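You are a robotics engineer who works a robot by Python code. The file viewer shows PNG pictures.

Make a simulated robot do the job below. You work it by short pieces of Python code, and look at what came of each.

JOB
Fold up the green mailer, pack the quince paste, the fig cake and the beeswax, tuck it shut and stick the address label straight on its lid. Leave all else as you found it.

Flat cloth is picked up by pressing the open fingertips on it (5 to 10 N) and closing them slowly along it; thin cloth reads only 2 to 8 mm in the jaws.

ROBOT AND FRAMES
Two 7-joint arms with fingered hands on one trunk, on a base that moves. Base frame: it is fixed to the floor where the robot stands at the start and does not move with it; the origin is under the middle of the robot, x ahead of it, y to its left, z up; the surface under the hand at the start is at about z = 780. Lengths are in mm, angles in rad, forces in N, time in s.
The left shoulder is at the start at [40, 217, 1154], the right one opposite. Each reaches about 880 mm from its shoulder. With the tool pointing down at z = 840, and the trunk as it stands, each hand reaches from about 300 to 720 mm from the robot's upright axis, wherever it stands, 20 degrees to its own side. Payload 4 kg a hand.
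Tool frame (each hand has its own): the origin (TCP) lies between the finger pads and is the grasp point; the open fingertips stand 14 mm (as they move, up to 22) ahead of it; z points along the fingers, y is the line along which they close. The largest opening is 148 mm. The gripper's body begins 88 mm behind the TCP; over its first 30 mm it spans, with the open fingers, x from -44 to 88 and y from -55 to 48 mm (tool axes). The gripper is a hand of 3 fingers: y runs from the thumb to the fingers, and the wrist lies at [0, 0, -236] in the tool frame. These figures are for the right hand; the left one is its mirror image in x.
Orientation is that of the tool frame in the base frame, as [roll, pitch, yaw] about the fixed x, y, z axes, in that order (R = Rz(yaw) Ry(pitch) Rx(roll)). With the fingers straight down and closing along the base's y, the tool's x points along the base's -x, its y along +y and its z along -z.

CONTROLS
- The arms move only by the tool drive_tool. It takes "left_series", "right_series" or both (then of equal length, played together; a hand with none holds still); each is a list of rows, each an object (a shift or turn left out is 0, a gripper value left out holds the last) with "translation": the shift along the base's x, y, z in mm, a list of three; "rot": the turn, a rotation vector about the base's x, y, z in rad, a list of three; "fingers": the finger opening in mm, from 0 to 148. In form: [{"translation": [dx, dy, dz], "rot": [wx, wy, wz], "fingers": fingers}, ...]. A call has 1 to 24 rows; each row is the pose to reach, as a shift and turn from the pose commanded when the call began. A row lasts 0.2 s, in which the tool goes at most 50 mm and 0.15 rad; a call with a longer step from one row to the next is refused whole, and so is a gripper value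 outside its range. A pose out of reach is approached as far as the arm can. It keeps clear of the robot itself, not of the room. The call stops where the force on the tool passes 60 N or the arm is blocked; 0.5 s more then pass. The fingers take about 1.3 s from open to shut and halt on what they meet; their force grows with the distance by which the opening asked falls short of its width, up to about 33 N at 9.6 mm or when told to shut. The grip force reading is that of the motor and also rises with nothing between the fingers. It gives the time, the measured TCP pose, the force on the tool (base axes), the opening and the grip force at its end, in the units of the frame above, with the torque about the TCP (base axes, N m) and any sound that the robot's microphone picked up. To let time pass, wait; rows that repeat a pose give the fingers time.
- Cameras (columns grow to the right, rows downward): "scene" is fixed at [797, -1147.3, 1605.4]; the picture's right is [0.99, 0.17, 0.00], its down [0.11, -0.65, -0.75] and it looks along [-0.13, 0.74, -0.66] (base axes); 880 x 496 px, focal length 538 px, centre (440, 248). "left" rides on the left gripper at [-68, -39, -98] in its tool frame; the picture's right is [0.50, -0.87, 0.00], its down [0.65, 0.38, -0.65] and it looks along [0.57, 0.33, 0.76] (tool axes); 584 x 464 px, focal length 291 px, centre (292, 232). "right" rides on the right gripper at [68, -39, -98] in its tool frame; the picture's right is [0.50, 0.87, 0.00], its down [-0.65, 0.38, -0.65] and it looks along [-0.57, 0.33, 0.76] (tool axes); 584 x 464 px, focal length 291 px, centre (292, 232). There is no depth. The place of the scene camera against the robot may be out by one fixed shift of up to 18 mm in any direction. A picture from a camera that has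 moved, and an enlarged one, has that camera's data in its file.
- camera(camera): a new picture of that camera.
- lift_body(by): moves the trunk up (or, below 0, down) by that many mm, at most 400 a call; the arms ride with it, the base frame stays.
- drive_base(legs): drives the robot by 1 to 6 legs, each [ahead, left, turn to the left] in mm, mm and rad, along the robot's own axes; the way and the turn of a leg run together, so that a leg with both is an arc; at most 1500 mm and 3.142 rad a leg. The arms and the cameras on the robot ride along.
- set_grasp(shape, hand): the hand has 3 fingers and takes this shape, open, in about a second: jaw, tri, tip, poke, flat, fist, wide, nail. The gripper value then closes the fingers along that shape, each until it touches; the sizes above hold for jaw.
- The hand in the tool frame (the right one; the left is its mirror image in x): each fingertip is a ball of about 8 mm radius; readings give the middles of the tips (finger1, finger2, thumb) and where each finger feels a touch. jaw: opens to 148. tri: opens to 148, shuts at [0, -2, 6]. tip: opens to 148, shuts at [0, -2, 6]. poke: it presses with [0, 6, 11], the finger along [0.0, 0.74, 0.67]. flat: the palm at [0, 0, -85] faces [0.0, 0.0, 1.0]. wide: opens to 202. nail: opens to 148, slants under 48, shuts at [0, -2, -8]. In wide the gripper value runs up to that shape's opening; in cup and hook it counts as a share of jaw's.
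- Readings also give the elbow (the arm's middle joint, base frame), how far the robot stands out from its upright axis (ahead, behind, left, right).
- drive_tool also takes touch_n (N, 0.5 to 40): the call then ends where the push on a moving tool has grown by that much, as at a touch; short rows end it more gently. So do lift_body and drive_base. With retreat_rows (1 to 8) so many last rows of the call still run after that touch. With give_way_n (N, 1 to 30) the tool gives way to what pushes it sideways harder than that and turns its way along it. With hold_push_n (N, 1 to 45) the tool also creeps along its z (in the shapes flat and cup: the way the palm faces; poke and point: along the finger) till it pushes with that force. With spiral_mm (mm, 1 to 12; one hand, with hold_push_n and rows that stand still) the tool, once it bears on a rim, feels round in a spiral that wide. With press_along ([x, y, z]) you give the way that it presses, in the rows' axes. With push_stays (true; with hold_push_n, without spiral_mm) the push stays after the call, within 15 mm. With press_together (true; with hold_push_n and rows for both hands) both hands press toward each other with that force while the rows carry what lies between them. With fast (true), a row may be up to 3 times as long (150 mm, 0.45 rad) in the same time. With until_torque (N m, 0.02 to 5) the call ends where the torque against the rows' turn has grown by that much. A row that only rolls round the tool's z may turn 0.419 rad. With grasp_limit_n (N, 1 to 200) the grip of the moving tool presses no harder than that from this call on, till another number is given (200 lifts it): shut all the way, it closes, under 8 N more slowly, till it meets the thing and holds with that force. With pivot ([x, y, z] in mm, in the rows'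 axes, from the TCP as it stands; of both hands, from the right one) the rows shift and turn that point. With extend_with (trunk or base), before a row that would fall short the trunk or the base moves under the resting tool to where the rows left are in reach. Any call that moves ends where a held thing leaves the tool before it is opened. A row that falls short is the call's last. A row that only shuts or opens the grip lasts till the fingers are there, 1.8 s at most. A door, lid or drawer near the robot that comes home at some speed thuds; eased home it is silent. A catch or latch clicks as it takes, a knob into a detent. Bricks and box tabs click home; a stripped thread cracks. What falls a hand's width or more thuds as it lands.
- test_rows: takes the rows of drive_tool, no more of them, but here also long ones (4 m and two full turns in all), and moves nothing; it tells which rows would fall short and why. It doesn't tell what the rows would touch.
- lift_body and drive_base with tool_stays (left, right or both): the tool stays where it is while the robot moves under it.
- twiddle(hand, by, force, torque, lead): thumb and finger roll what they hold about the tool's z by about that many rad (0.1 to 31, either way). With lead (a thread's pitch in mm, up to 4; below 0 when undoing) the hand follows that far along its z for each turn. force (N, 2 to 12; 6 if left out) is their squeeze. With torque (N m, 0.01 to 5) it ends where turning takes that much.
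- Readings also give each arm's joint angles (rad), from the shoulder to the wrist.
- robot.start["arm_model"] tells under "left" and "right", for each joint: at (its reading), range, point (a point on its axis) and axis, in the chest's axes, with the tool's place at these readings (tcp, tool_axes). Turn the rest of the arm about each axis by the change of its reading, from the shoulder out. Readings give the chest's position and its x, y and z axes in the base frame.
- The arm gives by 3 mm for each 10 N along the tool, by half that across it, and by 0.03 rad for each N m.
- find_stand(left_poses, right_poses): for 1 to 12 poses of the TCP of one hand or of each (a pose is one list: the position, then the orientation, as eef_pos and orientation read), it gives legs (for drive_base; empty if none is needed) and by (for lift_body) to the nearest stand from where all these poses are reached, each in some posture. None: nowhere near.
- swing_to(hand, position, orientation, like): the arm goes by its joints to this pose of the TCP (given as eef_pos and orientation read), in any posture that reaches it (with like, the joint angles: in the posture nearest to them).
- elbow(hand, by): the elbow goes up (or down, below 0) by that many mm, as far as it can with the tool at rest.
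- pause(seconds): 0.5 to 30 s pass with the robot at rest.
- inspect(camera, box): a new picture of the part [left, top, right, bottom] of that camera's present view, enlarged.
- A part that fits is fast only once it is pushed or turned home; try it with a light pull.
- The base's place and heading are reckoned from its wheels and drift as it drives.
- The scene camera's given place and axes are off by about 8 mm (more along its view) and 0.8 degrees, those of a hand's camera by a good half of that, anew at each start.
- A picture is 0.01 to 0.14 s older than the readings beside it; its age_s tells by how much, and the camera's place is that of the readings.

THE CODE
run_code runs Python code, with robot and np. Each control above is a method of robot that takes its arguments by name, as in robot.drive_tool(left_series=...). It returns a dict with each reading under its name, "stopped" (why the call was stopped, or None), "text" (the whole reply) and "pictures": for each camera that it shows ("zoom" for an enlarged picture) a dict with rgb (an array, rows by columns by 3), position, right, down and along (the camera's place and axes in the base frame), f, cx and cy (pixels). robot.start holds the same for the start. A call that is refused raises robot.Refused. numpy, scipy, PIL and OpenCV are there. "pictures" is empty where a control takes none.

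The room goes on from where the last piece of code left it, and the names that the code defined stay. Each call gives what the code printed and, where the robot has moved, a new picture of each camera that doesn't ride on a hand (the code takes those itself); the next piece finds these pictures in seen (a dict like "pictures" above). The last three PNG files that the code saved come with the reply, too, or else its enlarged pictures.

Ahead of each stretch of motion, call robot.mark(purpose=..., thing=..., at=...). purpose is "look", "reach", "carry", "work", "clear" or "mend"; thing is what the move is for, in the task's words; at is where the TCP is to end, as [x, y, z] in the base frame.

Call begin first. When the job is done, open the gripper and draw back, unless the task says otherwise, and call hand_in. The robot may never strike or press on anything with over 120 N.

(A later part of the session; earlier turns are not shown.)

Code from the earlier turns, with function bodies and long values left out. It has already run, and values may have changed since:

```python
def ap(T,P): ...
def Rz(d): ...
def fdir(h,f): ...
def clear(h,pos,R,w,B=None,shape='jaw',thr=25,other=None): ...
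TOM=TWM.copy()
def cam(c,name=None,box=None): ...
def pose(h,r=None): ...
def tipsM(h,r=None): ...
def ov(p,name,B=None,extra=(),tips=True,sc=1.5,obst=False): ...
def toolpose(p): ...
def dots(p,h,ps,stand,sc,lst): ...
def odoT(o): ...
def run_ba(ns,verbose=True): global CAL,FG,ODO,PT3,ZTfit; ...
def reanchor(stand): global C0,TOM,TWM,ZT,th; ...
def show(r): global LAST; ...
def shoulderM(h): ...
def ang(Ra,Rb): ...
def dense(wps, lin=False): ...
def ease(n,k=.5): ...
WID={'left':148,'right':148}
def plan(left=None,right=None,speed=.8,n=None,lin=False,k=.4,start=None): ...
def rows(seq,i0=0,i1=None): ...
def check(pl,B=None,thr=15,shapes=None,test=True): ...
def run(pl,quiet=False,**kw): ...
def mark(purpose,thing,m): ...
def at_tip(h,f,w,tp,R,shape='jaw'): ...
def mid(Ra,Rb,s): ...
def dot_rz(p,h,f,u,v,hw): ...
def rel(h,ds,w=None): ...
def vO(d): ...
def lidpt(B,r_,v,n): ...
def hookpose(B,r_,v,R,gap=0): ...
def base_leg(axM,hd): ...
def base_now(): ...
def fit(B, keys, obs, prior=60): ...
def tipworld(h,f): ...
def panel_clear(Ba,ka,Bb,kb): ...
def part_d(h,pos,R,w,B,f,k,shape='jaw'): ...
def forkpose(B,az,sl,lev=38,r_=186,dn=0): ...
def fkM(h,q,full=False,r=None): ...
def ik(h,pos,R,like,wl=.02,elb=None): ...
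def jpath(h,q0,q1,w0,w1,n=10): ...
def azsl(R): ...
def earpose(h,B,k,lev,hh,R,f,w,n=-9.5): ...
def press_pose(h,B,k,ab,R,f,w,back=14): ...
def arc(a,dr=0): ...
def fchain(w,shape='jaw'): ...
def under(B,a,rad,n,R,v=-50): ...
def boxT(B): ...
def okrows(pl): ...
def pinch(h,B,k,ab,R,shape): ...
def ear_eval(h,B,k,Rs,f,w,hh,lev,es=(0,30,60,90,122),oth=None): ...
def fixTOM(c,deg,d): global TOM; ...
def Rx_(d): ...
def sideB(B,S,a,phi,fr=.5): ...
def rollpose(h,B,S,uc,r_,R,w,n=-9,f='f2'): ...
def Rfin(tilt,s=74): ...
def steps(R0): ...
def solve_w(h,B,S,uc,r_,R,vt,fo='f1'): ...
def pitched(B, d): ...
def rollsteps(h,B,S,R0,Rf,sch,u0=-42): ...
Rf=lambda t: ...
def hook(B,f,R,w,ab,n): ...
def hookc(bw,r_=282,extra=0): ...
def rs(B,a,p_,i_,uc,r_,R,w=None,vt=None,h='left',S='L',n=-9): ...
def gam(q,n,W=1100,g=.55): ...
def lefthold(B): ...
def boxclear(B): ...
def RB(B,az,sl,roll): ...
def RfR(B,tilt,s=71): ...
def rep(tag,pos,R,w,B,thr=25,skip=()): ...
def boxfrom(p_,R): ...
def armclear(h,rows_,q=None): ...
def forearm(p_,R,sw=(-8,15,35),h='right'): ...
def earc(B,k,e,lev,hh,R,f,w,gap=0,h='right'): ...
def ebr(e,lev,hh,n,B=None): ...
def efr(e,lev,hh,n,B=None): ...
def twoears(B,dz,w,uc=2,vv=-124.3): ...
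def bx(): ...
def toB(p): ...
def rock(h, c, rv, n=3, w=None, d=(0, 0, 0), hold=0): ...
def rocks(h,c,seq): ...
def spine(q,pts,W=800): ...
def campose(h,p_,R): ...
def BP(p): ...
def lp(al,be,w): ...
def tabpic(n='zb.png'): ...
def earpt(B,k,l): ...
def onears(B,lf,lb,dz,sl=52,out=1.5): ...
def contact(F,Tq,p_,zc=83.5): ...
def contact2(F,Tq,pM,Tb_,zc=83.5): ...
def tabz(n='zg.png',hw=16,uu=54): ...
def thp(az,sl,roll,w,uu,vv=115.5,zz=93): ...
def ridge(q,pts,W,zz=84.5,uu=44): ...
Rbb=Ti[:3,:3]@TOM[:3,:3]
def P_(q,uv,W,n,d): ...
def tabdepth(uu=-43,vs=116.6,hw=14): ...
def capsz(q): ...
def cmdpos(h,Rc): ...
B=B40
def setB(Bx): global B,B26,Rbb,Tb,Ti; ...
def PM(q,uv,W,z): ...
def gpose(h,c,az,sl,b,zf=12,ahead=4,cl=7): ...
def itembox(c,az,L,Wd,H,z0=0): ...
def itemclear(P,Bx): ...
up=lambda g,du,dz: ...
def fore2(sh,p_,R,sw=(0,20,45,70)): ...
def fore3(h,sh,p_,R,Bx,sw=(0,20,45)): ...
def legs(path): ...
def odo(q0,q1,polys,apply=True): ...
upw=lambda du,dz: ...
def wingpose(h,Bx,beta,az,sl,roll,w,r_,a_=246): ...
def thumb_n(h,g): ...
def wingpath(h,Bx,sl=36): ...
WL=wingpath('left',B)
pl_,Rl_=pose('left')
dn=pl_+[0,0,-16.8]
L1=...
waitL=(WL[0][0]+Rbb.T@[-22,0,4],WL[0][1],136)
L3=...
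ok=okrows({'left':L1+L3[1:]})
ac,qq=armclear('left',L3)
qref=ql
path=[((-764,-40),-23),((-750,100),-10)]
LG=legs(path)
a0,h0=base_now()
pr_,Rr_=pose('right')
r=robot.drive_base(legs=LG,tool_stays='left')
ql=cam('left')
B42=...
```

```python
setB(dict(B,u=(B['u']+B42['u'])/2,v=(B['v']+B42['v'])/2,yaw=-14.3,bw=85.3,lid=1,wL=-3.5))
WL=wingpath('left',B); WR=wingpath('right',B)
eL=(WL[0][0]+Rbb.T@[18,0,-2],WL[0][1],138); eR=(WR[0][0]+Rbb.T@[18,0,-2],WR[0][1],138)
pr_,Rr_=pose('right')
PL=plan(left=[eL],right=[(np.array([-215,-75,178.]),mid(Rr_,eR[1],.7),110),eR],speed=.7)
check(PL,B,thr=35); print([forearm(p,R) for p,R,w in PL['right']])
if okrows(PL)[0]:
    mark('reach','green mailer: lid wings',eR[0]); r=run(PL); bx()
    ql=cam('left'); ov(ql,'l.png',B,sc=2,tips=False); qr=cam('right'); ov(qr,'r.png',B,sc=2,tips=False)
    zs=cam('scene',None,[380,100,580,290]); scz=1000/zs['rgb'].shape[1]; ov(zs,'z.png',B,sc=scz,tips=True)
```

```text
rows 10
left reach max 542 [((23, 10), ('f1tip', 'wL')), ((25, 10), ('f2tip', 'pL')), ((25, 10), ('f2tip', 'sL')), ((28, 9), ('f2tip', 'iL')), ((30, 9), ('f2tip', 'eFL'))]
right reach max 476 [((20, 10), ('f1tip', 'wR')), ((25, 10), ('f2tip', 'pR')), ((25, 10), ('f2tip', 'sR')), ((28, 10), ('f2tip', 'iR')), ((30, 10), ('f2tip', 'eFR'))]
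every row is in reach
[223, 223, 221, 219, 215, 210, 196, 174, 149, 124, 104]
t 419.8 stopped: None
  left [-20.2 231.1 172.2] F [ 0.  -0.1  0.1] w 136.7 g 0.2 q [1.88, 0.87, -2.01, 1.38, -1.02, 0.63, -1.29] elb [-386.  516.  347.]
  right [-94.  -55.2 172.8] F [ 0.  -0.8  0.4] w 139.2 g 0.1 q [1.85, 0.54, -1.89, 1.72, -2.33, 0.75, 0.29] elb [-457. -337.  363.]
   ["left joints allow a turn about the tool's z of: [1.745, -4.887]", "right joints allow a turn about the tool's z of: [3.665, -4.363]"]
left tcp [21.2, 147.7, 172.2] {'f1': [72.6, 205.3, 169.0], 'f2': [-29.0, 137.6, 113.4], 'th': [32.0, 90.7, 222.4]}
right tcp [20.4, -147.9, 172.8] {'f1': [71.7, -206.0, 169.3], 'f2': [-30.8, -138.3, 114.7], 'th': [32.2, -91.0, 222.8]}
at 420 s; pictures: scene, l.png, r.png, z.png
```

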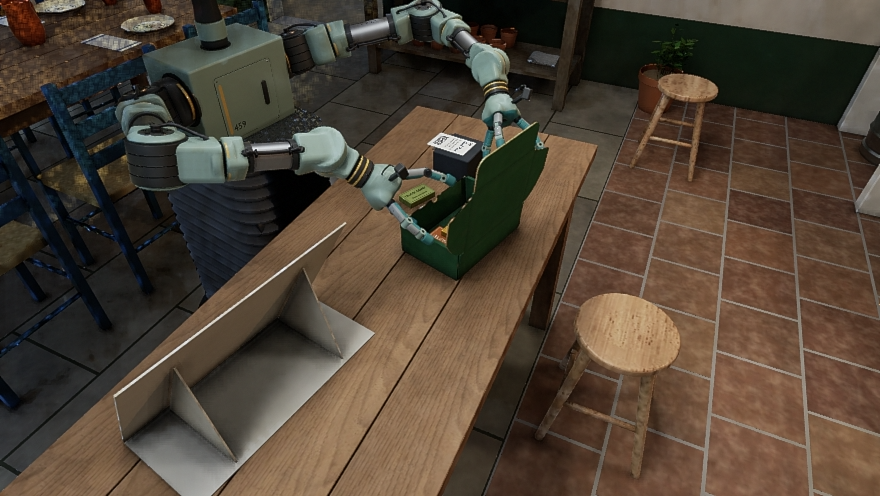

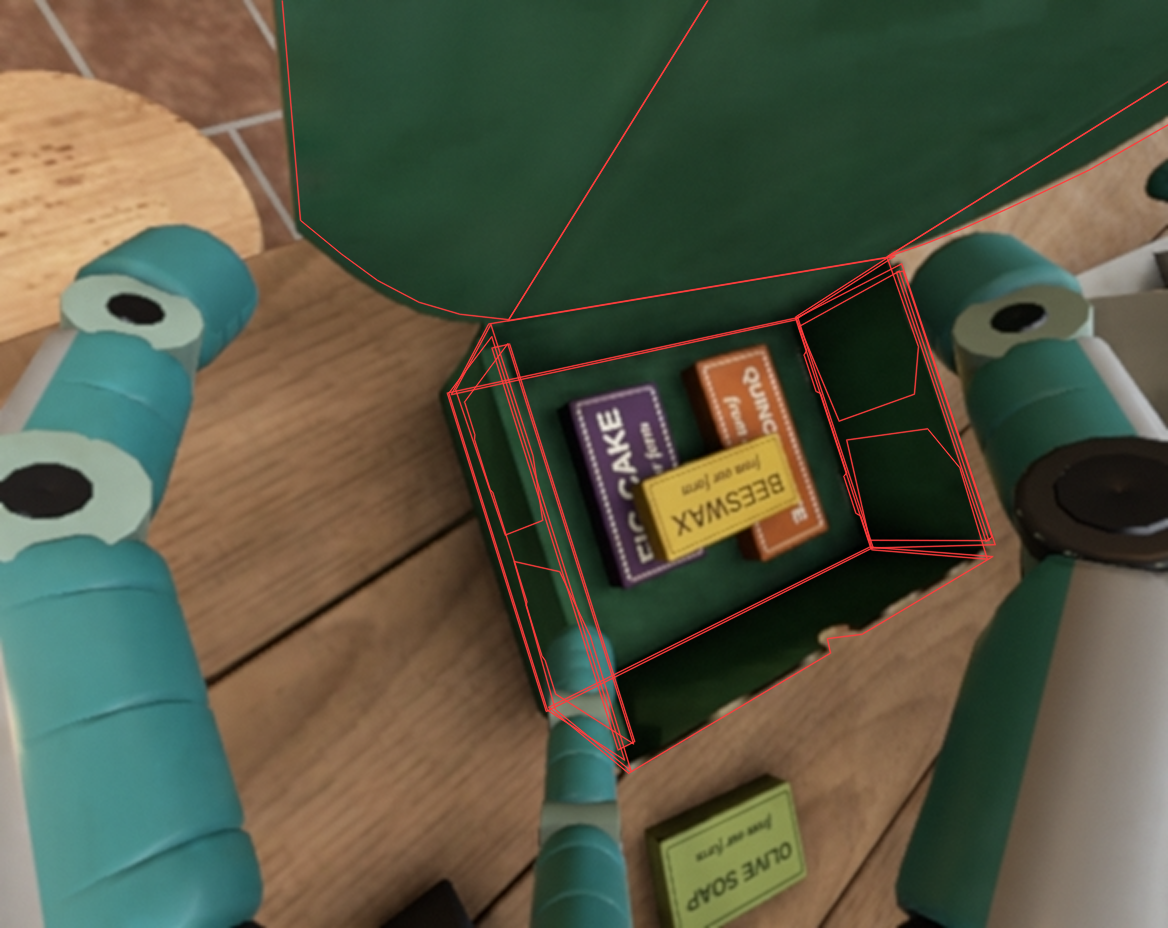

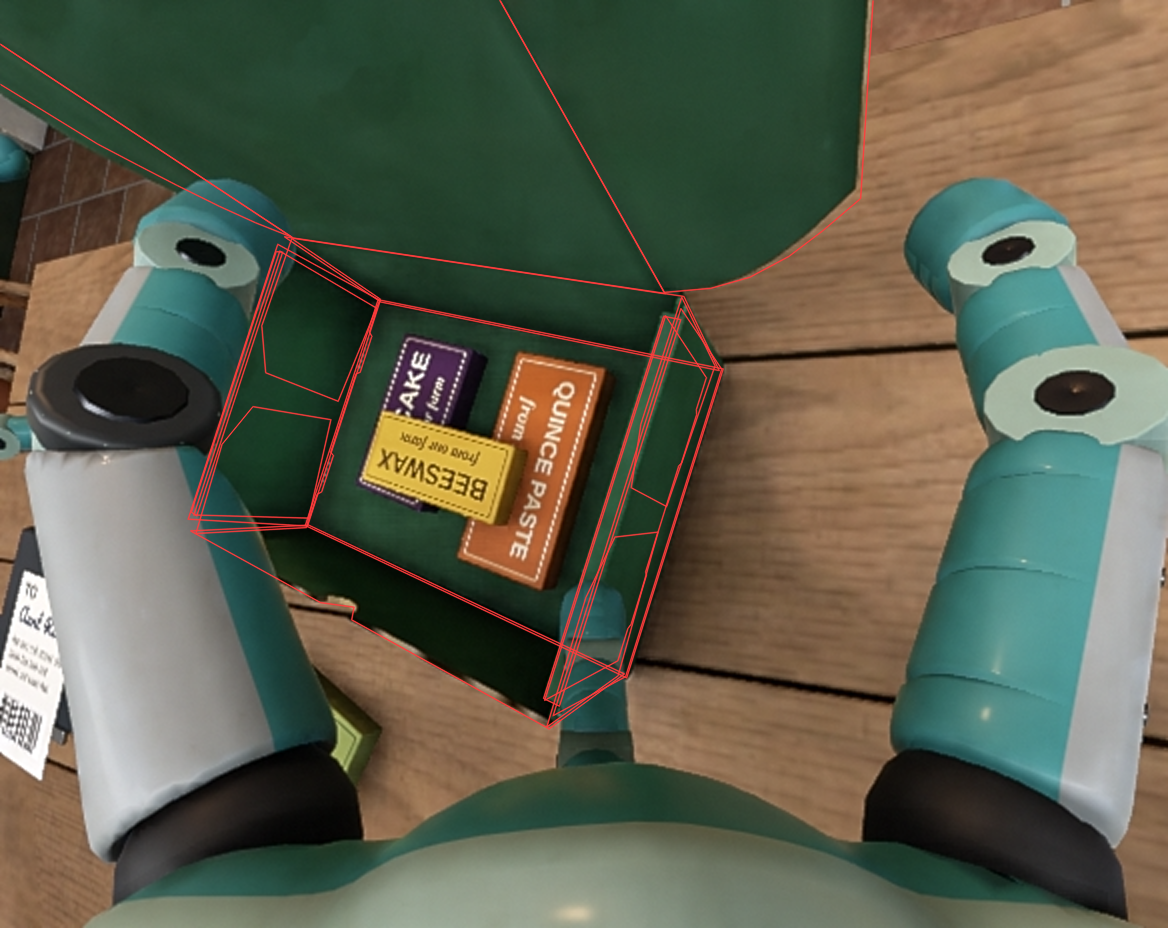

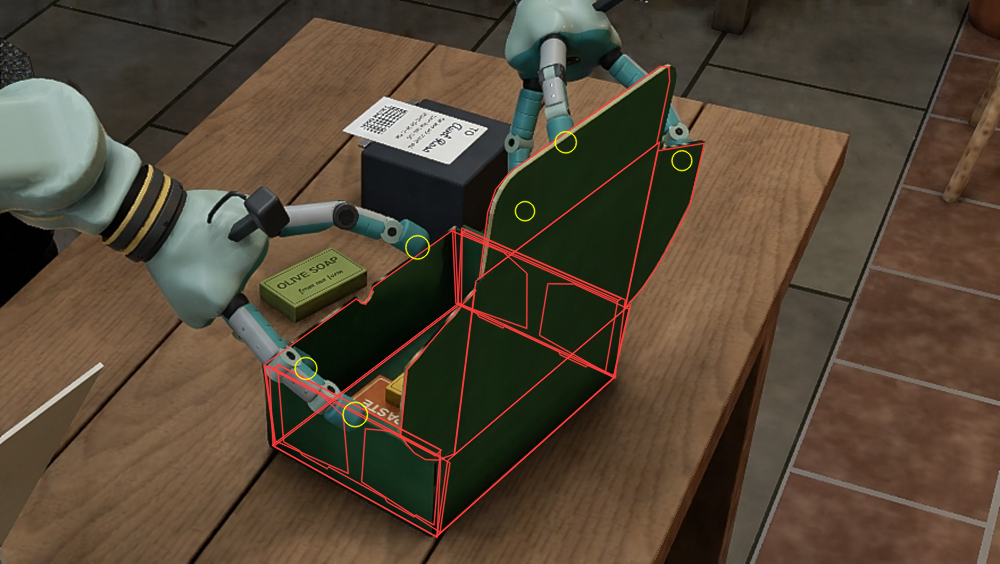

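```python
setB(dict(B,v=B['v']+1.2,u=B['u']+.3,lid=.4))
WL=wingpath('left',B); WR=wingpath('right',B)
PL=plan(left=[x[:3] for x in WL[1:8]],right=[x[:3] for x in WR[1:8]],speed=.3,k=.3); ok=okrows(PL); print(ok,len(PL['left']))
if ok[0]:
    mark('work','green mailer: fold the lid wings',WR[7][0]); r=run(PL,grasp_limit_n=200); bx(); Bs=WL[7][3]
    ql=cam('left'); ov(ql,'l.png',Bs,sc=2,tips=False); qr=cam('right'); ov(qr,'r.png',Bs,sc=2,tips=False)
    zs=cam('scene',None,[380,100,580,290]); ov(zs,'z.png',Bs,sc=scz,tips=True)
```

```text
(True, 'every row is in reach') 18
t 424.0 stopped: stopped in row 17 (right hand): the held thing left the tool; the commanded pose is now the measured one
  left [ -9.5 176.4 171.5] F [ 0.2  1.8 -0.8] w 98.0 g 0.1 q [2.09, 0.61, -2.32, 1.64, -2.33, 0.59, 0.64] elb [-363.  442.  419.]
  right [-55.5  -9.9 171.4] F [ 0.7 -1.   0.1] w 94.4 g 0.1 q [1.9, 0.17, -1.98, 1.52, -2.58, 1.24, 0.75] elb [-408. -215.  392.]
   ['left_touch: [[-53.5, 31.5, -21.6], -, -]', 'right_touch: [[51.9, 28.9, -26.4], -, -]', "left joints allow a turn about the tool's z of: [4.014, -3.491]", "right joints allow a turn about the tool's z of: [2.618, -4.189]", 'stopped in row 17 (right hand): the held thing left the tool; the commanded pose is now the measured one']
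left tcp [45.0, 96.1, 171.5] {'f1': [58.5, 155.8, 168.1], 'f2': [17.8, 73.2, 130.5], 'th': [73.9, 64.7, 206.4]}
right tcp [46.5, -95.8, 171.4] {'f1': [60.6, -152.8, 167.1], 'f2': [19.9, -72.6, 130.0], 'th': [74.0, -63.6, 205.2]}
at 425 s; pictures: scene, l.png, r.png, z.png
```

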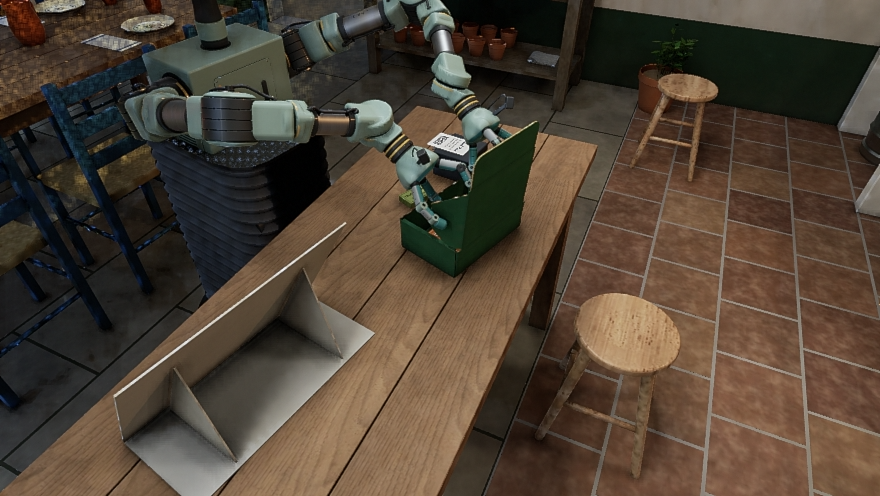

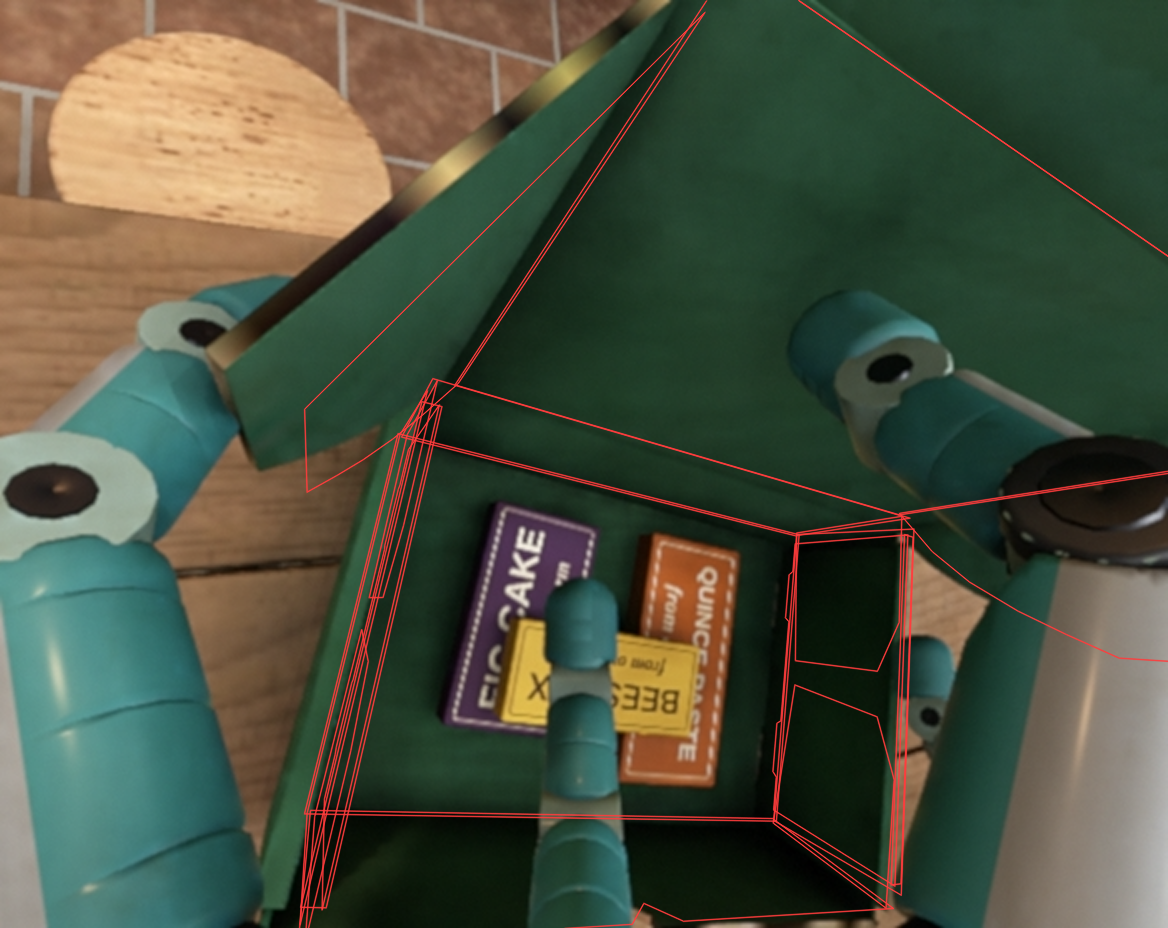

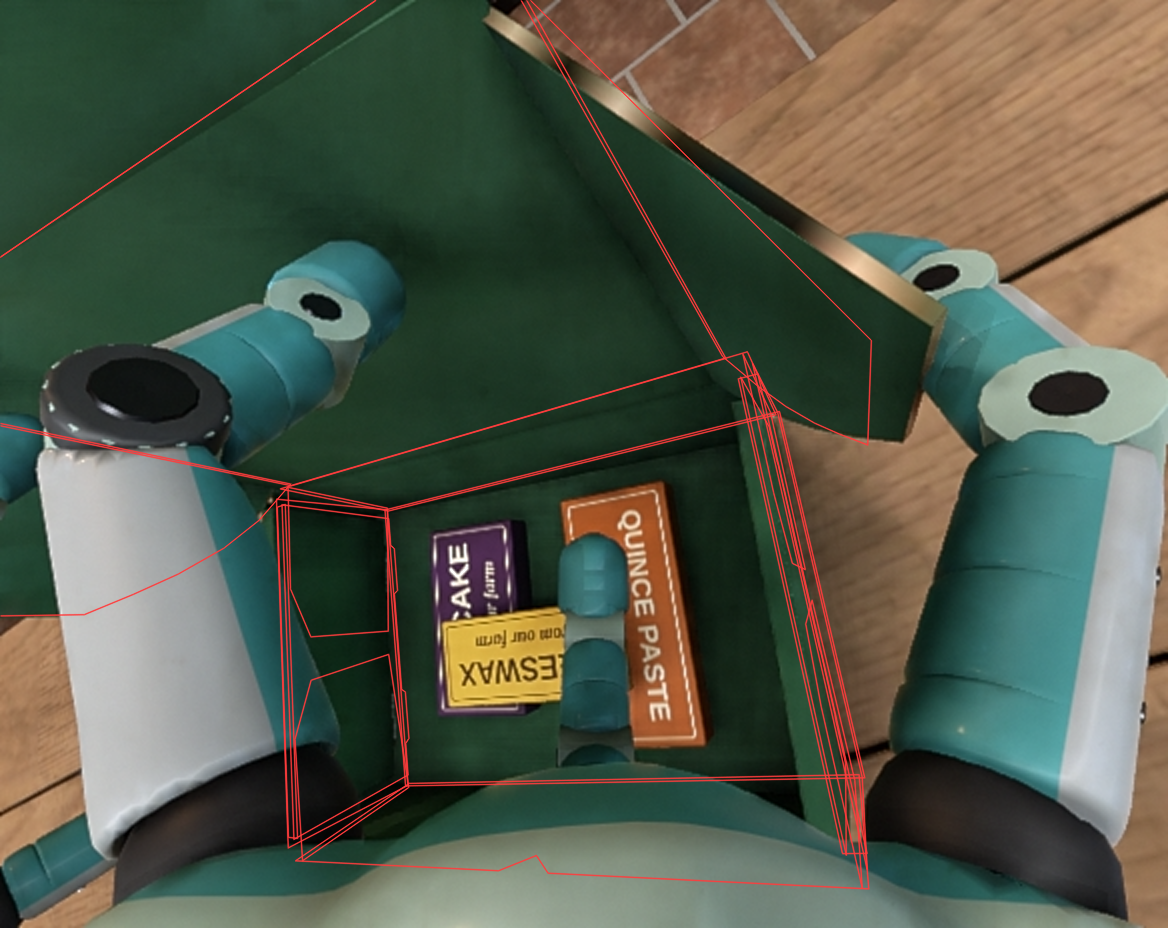

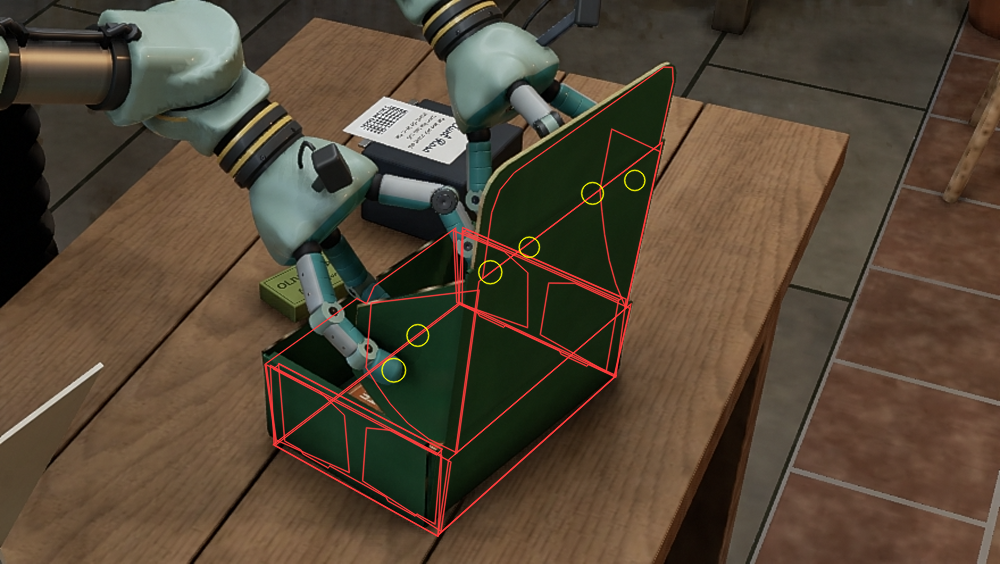

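```python
obs=[(ql,2,'wL',(286,184,1.5),(216,360)),(ql,2,'wL',(229,184,2.85),(260,469)),(ql,2,'pL',(-78,211.5,0),(284,908)),(ql,2,'pL',(-78,204.5,0),(264,908)),
     (qr,2,'wR',(286,-184,1.5),(940,316)),(qr,2,'wR',(229,-184,2.85),(905,441)),(qr,2,'wR',(310,-114,2.85),(487,20)),(qr,2,'pR',(78,-211.5,0),(733,403)),
     (zs,scz,'base',(82,-125,0),(428,534)),(zs,scz,'wR',(286,-184,0),(357,303)),(zs,scz,'fw',(-160,-122),(263,352))]
B43=fit(dict(B,wL=55,wR=55),['u','v','yaw','bw','lid','wL','wR'],obs,prior=8)
ov(ql,'l.png',B43,sc=2,tips=False); ov(qr,'r.png',B43,sc=2,tips=False); ov(zs,'z.png',B43,sc=scz,tips=True)
```

```text
{'u': -78.5, 'v': 102.1, 'yaw': -16.2, 'bw': 86.9, 'lid': -1.8, 'wL': 56.8, 'wR': 46.7} res [ 0.7 -2.2  0.4  1.3  2.5  1.8 -0.8  1.   0.2  0.5 -0.4  0.1  2.5  8.5
 -2.1 -2.1  3.1 -2.7  5.8  6.2  2.3  1.3]
at 425 s; pictures: l.png, r.png, z.png
```

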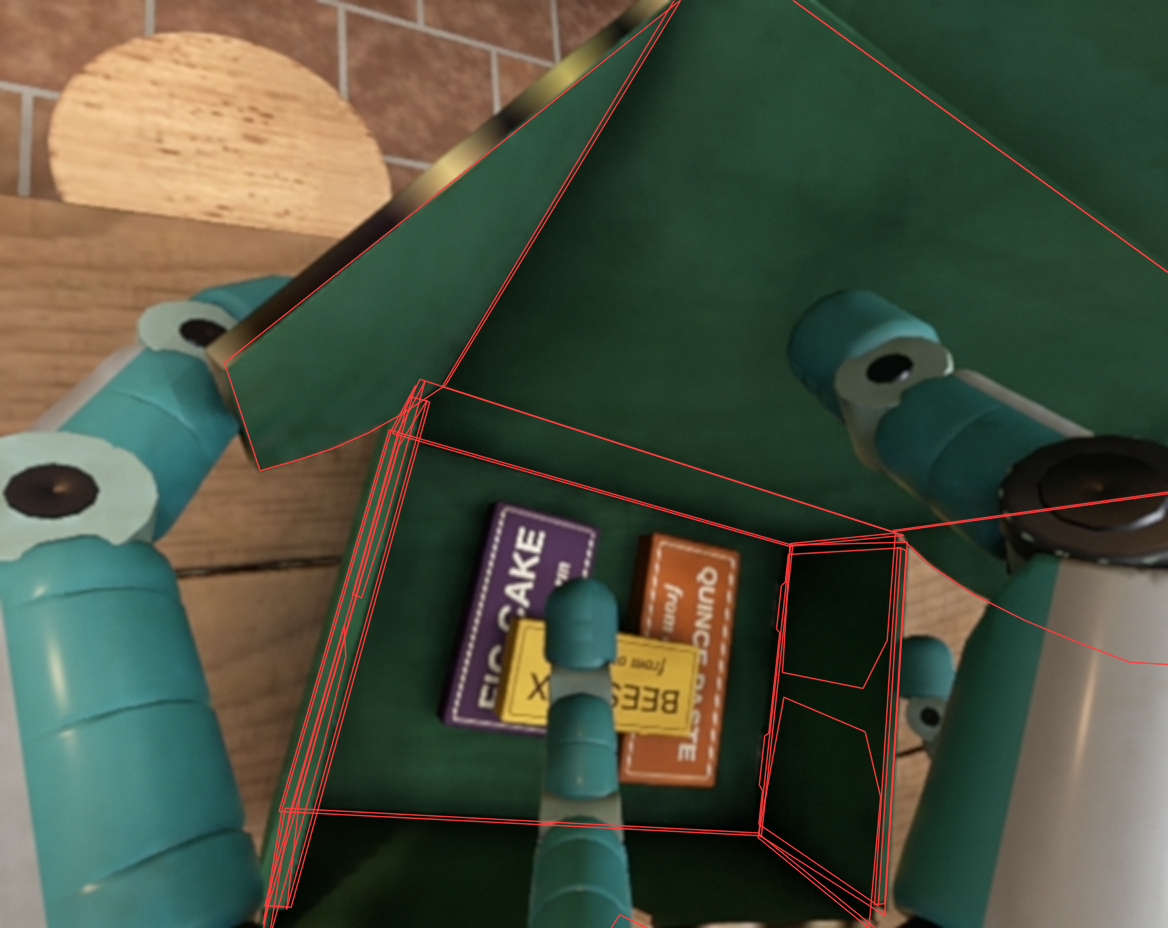

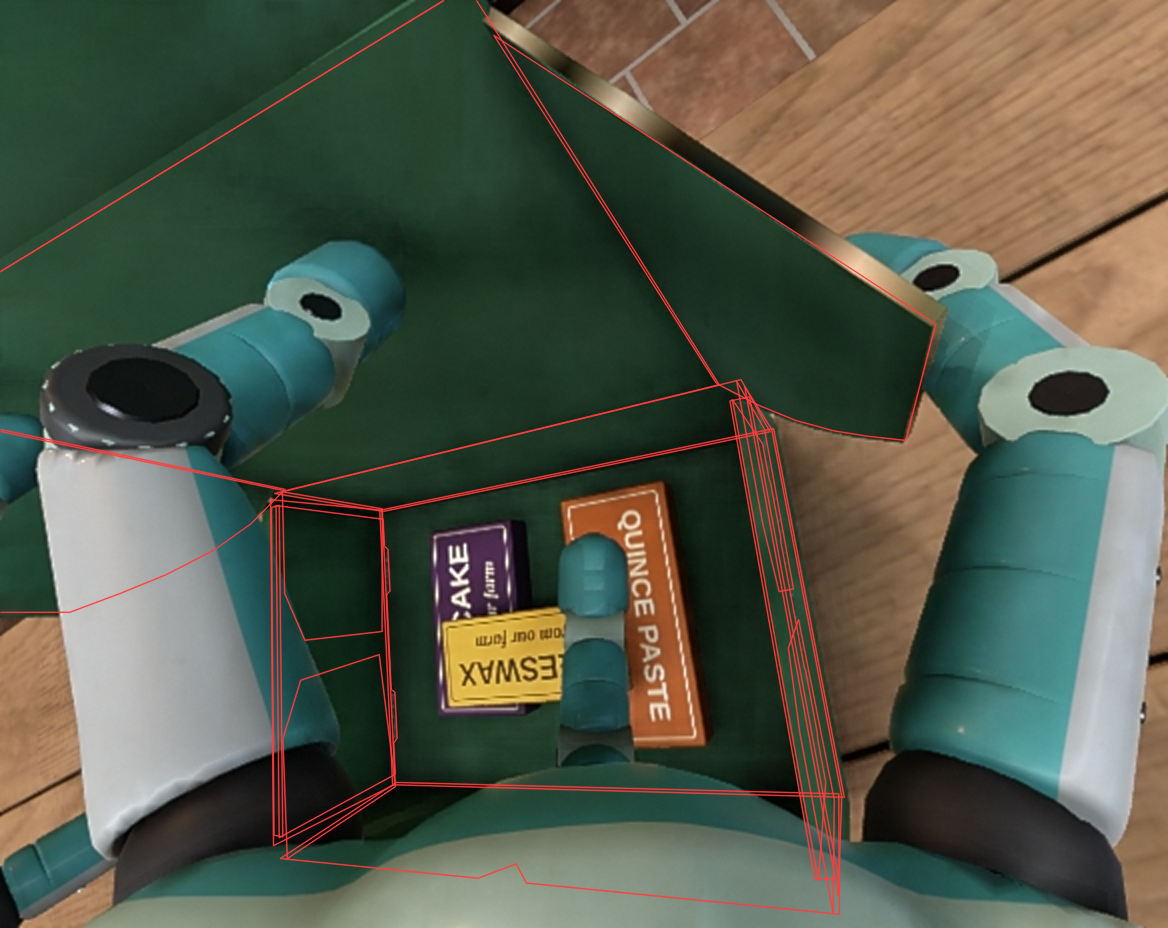

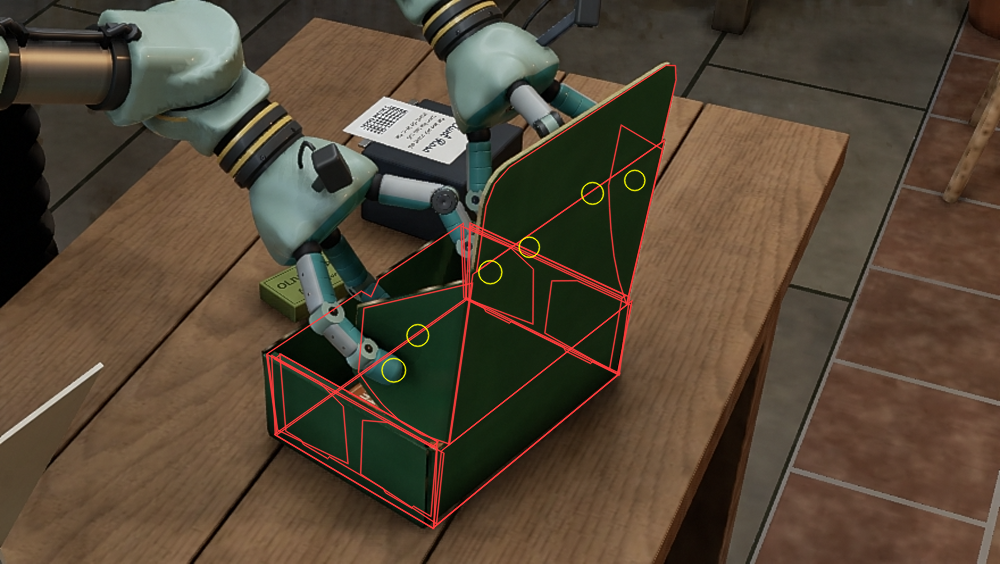

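```python
setB(dict(B43,v=B43['v']-1.5,u=B43['u']-1))
S2=[(75,9,86,49),(90,9,80,47),(105,9,75,46),(122,9,70,45)]
WL2=[wingpose('left',B,b,az,36,30,w,r_)[:4] for b,az,w,r_ in S2]; WR2=[wingpose('right',B,b,az,36,30,w,r_)[:4] for b,az,w,r_ in S2]
WID['left']=96; WID['right']=95
PL=plan(left=[x[:3] for x in WL2],right=[x[:3] for x in WR2],n=8,k=.3)
for h in PL: PL[h]+=[PL[h][-1]]*2
print(clear('left',*WL2[-1],thr=25,other=('right',*WR2[-1][:3]))); ok=okrows(PL); print(ok,len(PL['left']))
if ok[0]:
    mark('work','green mailer: fold the lid wings',WR2[-1][0]); r=run(PL); bx(); Bs=WL2[-1][3]
    ql=cam('left'); ov(ql,'l.png',Bs,sc=2,tips=False); qr=cam('right'); ov(qr,'r.png',Bs,sc=2,tips=False)
    zs=cam('scene',None,[380,100,580,290]); ov(zs,'z.png',Bs,sc=scz,tips=True)
```

```text
[(-1, 'f1tip', 'wL'), (24, 'thtip', 'lid')]
(True, 'every row is in reach') 11
t 427.2 stopped: None
  left [-28.4 144.4 171.1] F [-1.4  1.2  1.2] w 70.9 g 0.1 q [2.01, 0.62, -2.17, 1.7, -2.41, 0.72, 0.58] elb [-353.  444.  402.]
  right [-57.5  34.6 173.6] F [-0.7 -1.2  0. ] w 73.7 g 0.0 q [1.9, 0.03, -1.98, 1.44, -2.56, 1.32, 0.76] elb [-395. -166.  394.]
   ['left_mean force: [-0.11, 1.08, 0.35]', 'left_touch: [[-34.3, 18.8, 9.5], -, -]', 'right_mean force: [-1.37, -0.68, 0.33]', 'right_touch: [[39.9, 20.5, 9.1], -, -]', "left joints allow a turn about the tool's z of: [4.014, -3.316]", "right joints allow a turn about the tool's z of: [2.443, -4.189]"]
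left tcp [36.8, 56.3, 171.1] {'f1': [48.4, 100.2, 167.1], 'f2': [16.3, 38.8, 137.1], 'th': [59.9, 31.0, 198.6]}
right tcp [39.5, -57.3, 173.6] {'f1': [52.6, -106.5, 169.3], 'f2': [18.7, -39.2, 139.9], 'th': [62.4, -31.5, 199.9]}
at 428 s; pictures: scene, l.png, r.png, z.png
```

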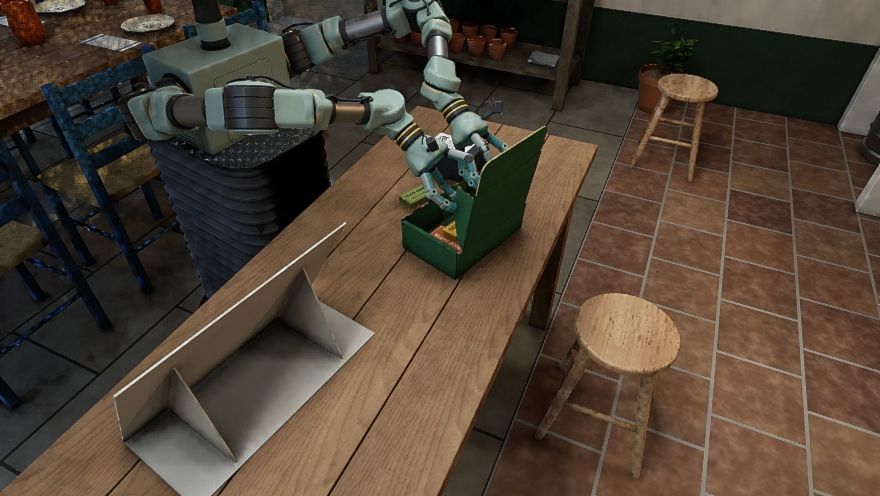

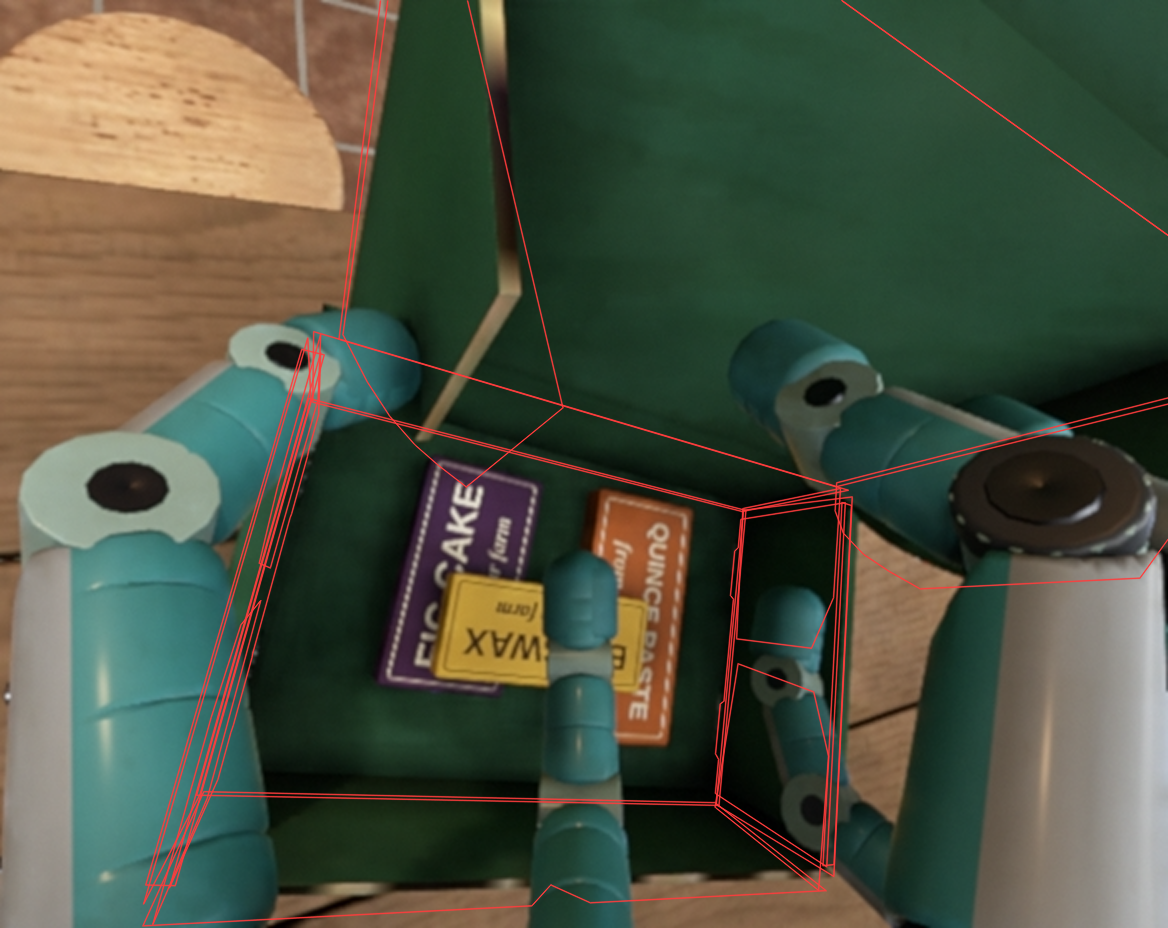

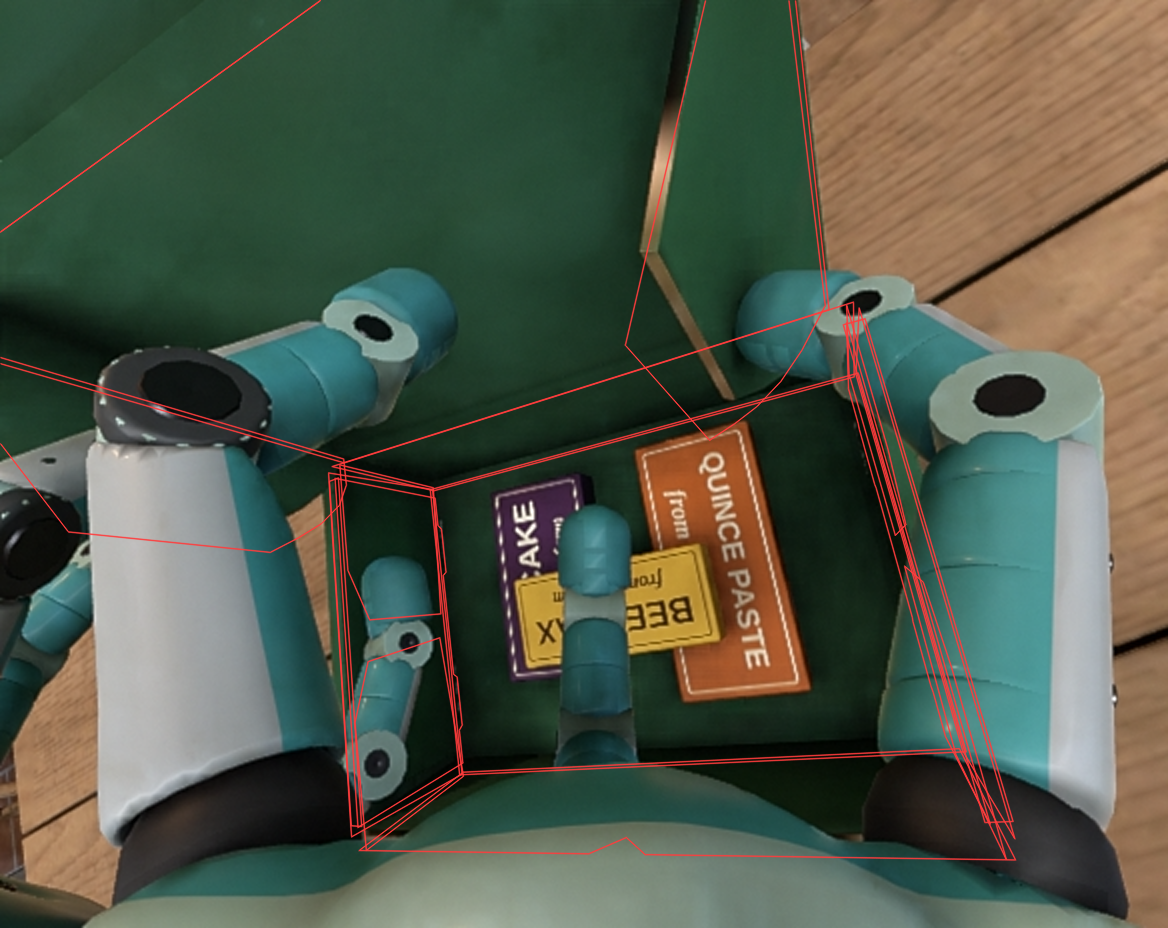

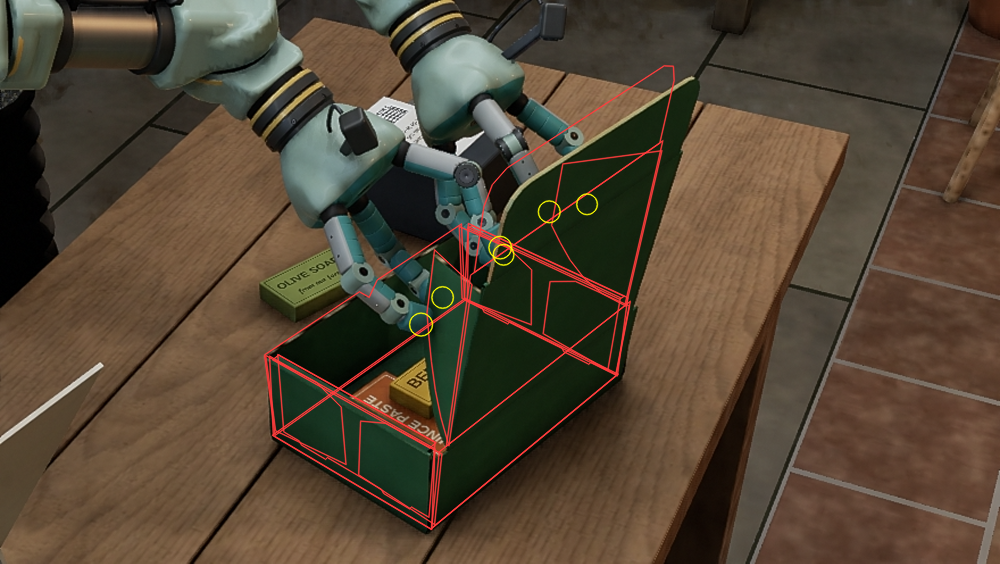

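```python
obs=[(ql,2,'wL',(286,184,1.5),(510,293)),(ql,2,'wL',(229,184,1.5),(422,440)),(ql,2,'fw',(-149,0),(556,873)),
     (qr,2,'wR',(286,-184,1.5),(650,252)),(qr,2,'wR',(229,-184,1.5),(728,399)),
     (zs,scz,'base',(82,-125,0),(428,533)),(zs,scz,'base',(83,124,0),(622,377)),(zs,scz,'wR',(286,-184,0),(436,252)),(zs,scz,'fw',(-160,-122),(266,355)),(zs,scz,'lid',(317.5,-114,0),(490,286)),(zs,scz,'lid',(317.5,114,0),(681,153))]
B44=fit(dict(B,wL=112,wR=112),['u','v','yaw','bw','lid','wL','wR'],obs,prior=8)
ov(ql,'l.png',B44,sc=2,tips=False); ov(qr,'r.png',B44,sc=2,tips=False); ov(zs,'z.png',B44,sc=scz,tips=True)
T=boxT(B44); print(ap(np.linalg.inv(T['wL']),tipsM('left')['f1']),ap(np.linalg.inv(T['wR']),tipsM('right')['f1']))
```

```text
{'u': -76.2, 'v': 99.2, 'yaw': -17.2, 'bw': 85.2, 'lid': -4.6, 'wL': 110.9, 'wR': 116.9} res [-0.7  1.6  1.   0.4 -3.6  0.9 -0.3 -0.1  0.9  0.9  1.2  0.8  0.7  3.
  1.8  3.3 -0.  -0.6  0.2  3.4  4.7  1.5]
[239.2 173.8  -7.9] [ 242.7 -164.2  -14.1]
at 428 s; pictures: l.png, r.png, z.png
```

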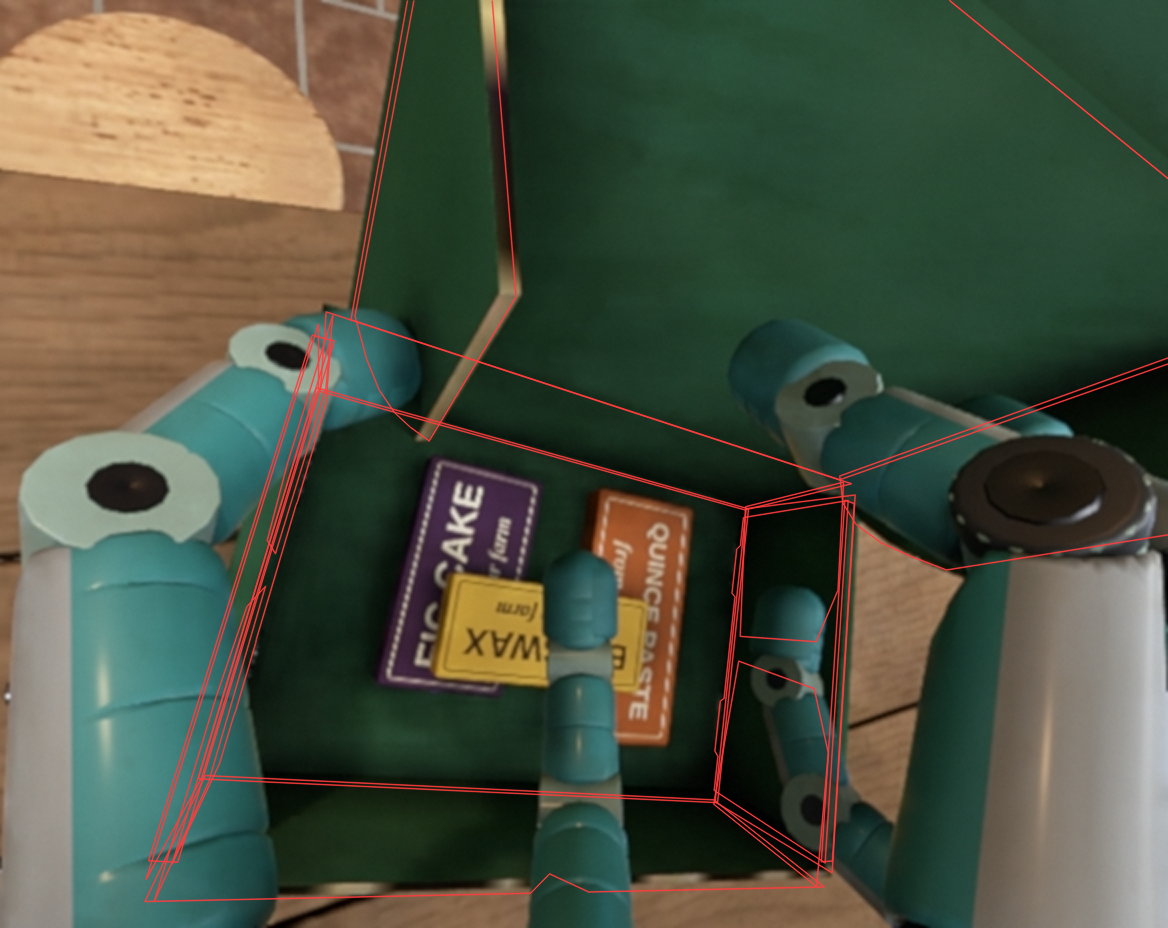

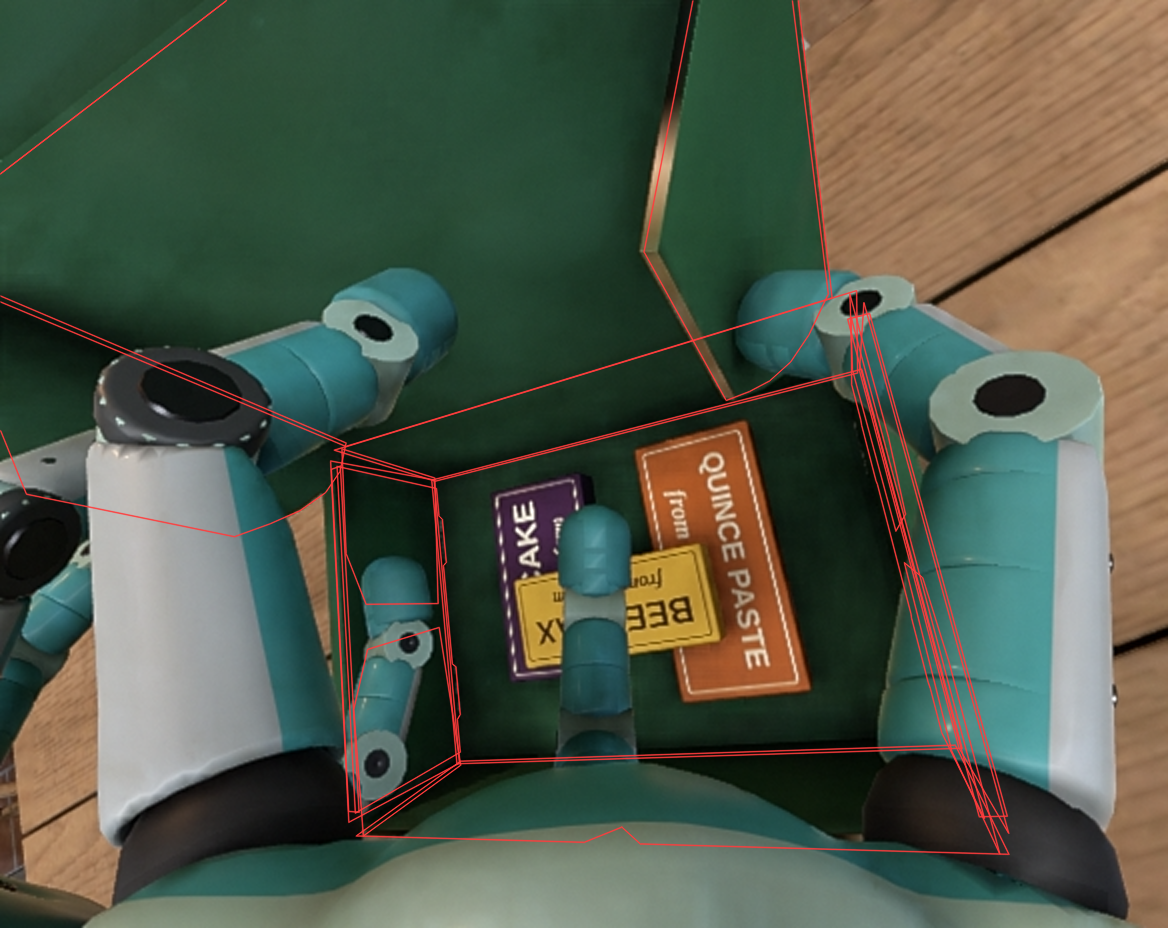

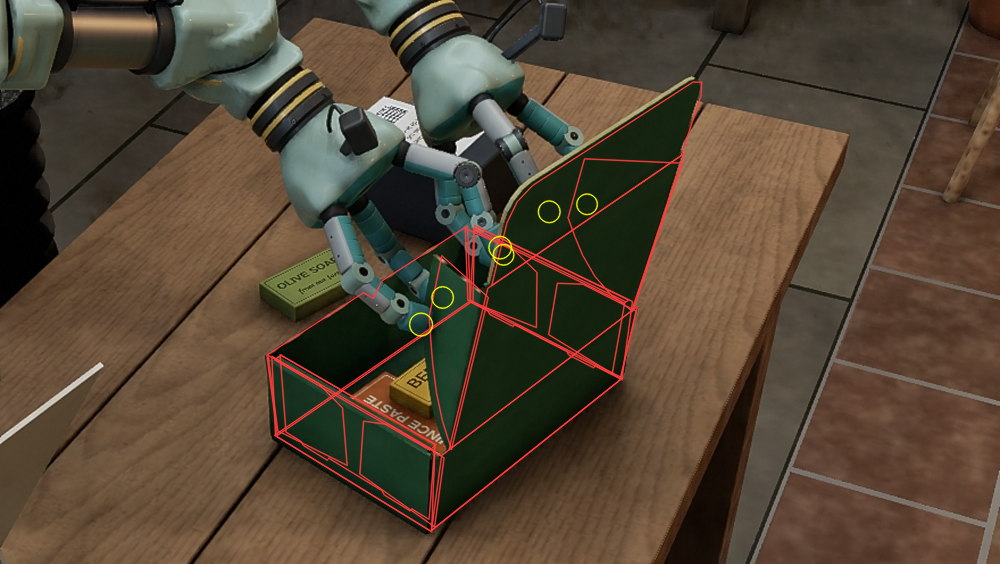

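```python
setB(dict(B44,wL=112,wR=113))
pl_,Rl_=pose('left'); pr_,Rr_=pose('right')
PL=plan(left=[(pl_+Rbb.T@[19,-5,1],Rl_,46)],right=[(pr_+Rbb.T@[13,8,-1],Rr_,46)],n=4)
for h in PL: PL[h]+=[PL[h][-1]]*14
mark('work','green mailer: crease the lid wings',PL['right'][-1][0]); r=run(PL); bx()
ql=cam('left'); qr=cam('right'); gam(ql,'l.png',1168,.7); gam(qr,'r.png',1168,.7)
zs=cam('scene',None,[380,100,580,290]); gam(zs,'z.png',1000,.7)
```

```text
t 431.8 stopped: None
  left [-10.4 133.8 174. ] F [0.4 2.1 0.6] w 45.0 g 0.0 q [2.0, 0.57, -2.17, 1.61, -2.34, 0.68, 0.54] elb [-349.  427.  398.]
  right [-43.   39.  172.6] F [-1.3 -0.9  0.6] w 51.7 g 5.0 q [1.88, 0.01, -1.97, 1.36, -2.54, 1.29, 0.73] elb [-391. -161.  383.]
   ['left_mean force: [0.39, 1.39, -0.09]', 'left_touch: [[-28.0, 10.1, 15.2], -, -]', 'right_mean force: [-1.07, -0.96, -0.1]', 'right_touch: [[29.2, 12.5, 14.1], -, -]', "left joints allow a turn about the tool's z of: [4.014, -3.491]", "right joints allow a turn about the tool's z of: [2.618, -4.189]"]
left tcp [52.6, 52.5, 174.0] {'f1': [61.5, 82.1, 169.7], 'f2': [39.9, 38.4, 149.3], 'th': [70.5, 34.3, 192.1]}
right tcp [49.5, -47.7, 172.6] {'f1': [58.8, -78.2, 169.4], 'f2': [35.0, -34.3, 148.7], 'th': [67.4, -28.3, 192.2]}
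at 432 s; pictures: scene, l.png, r.png, z.png
```

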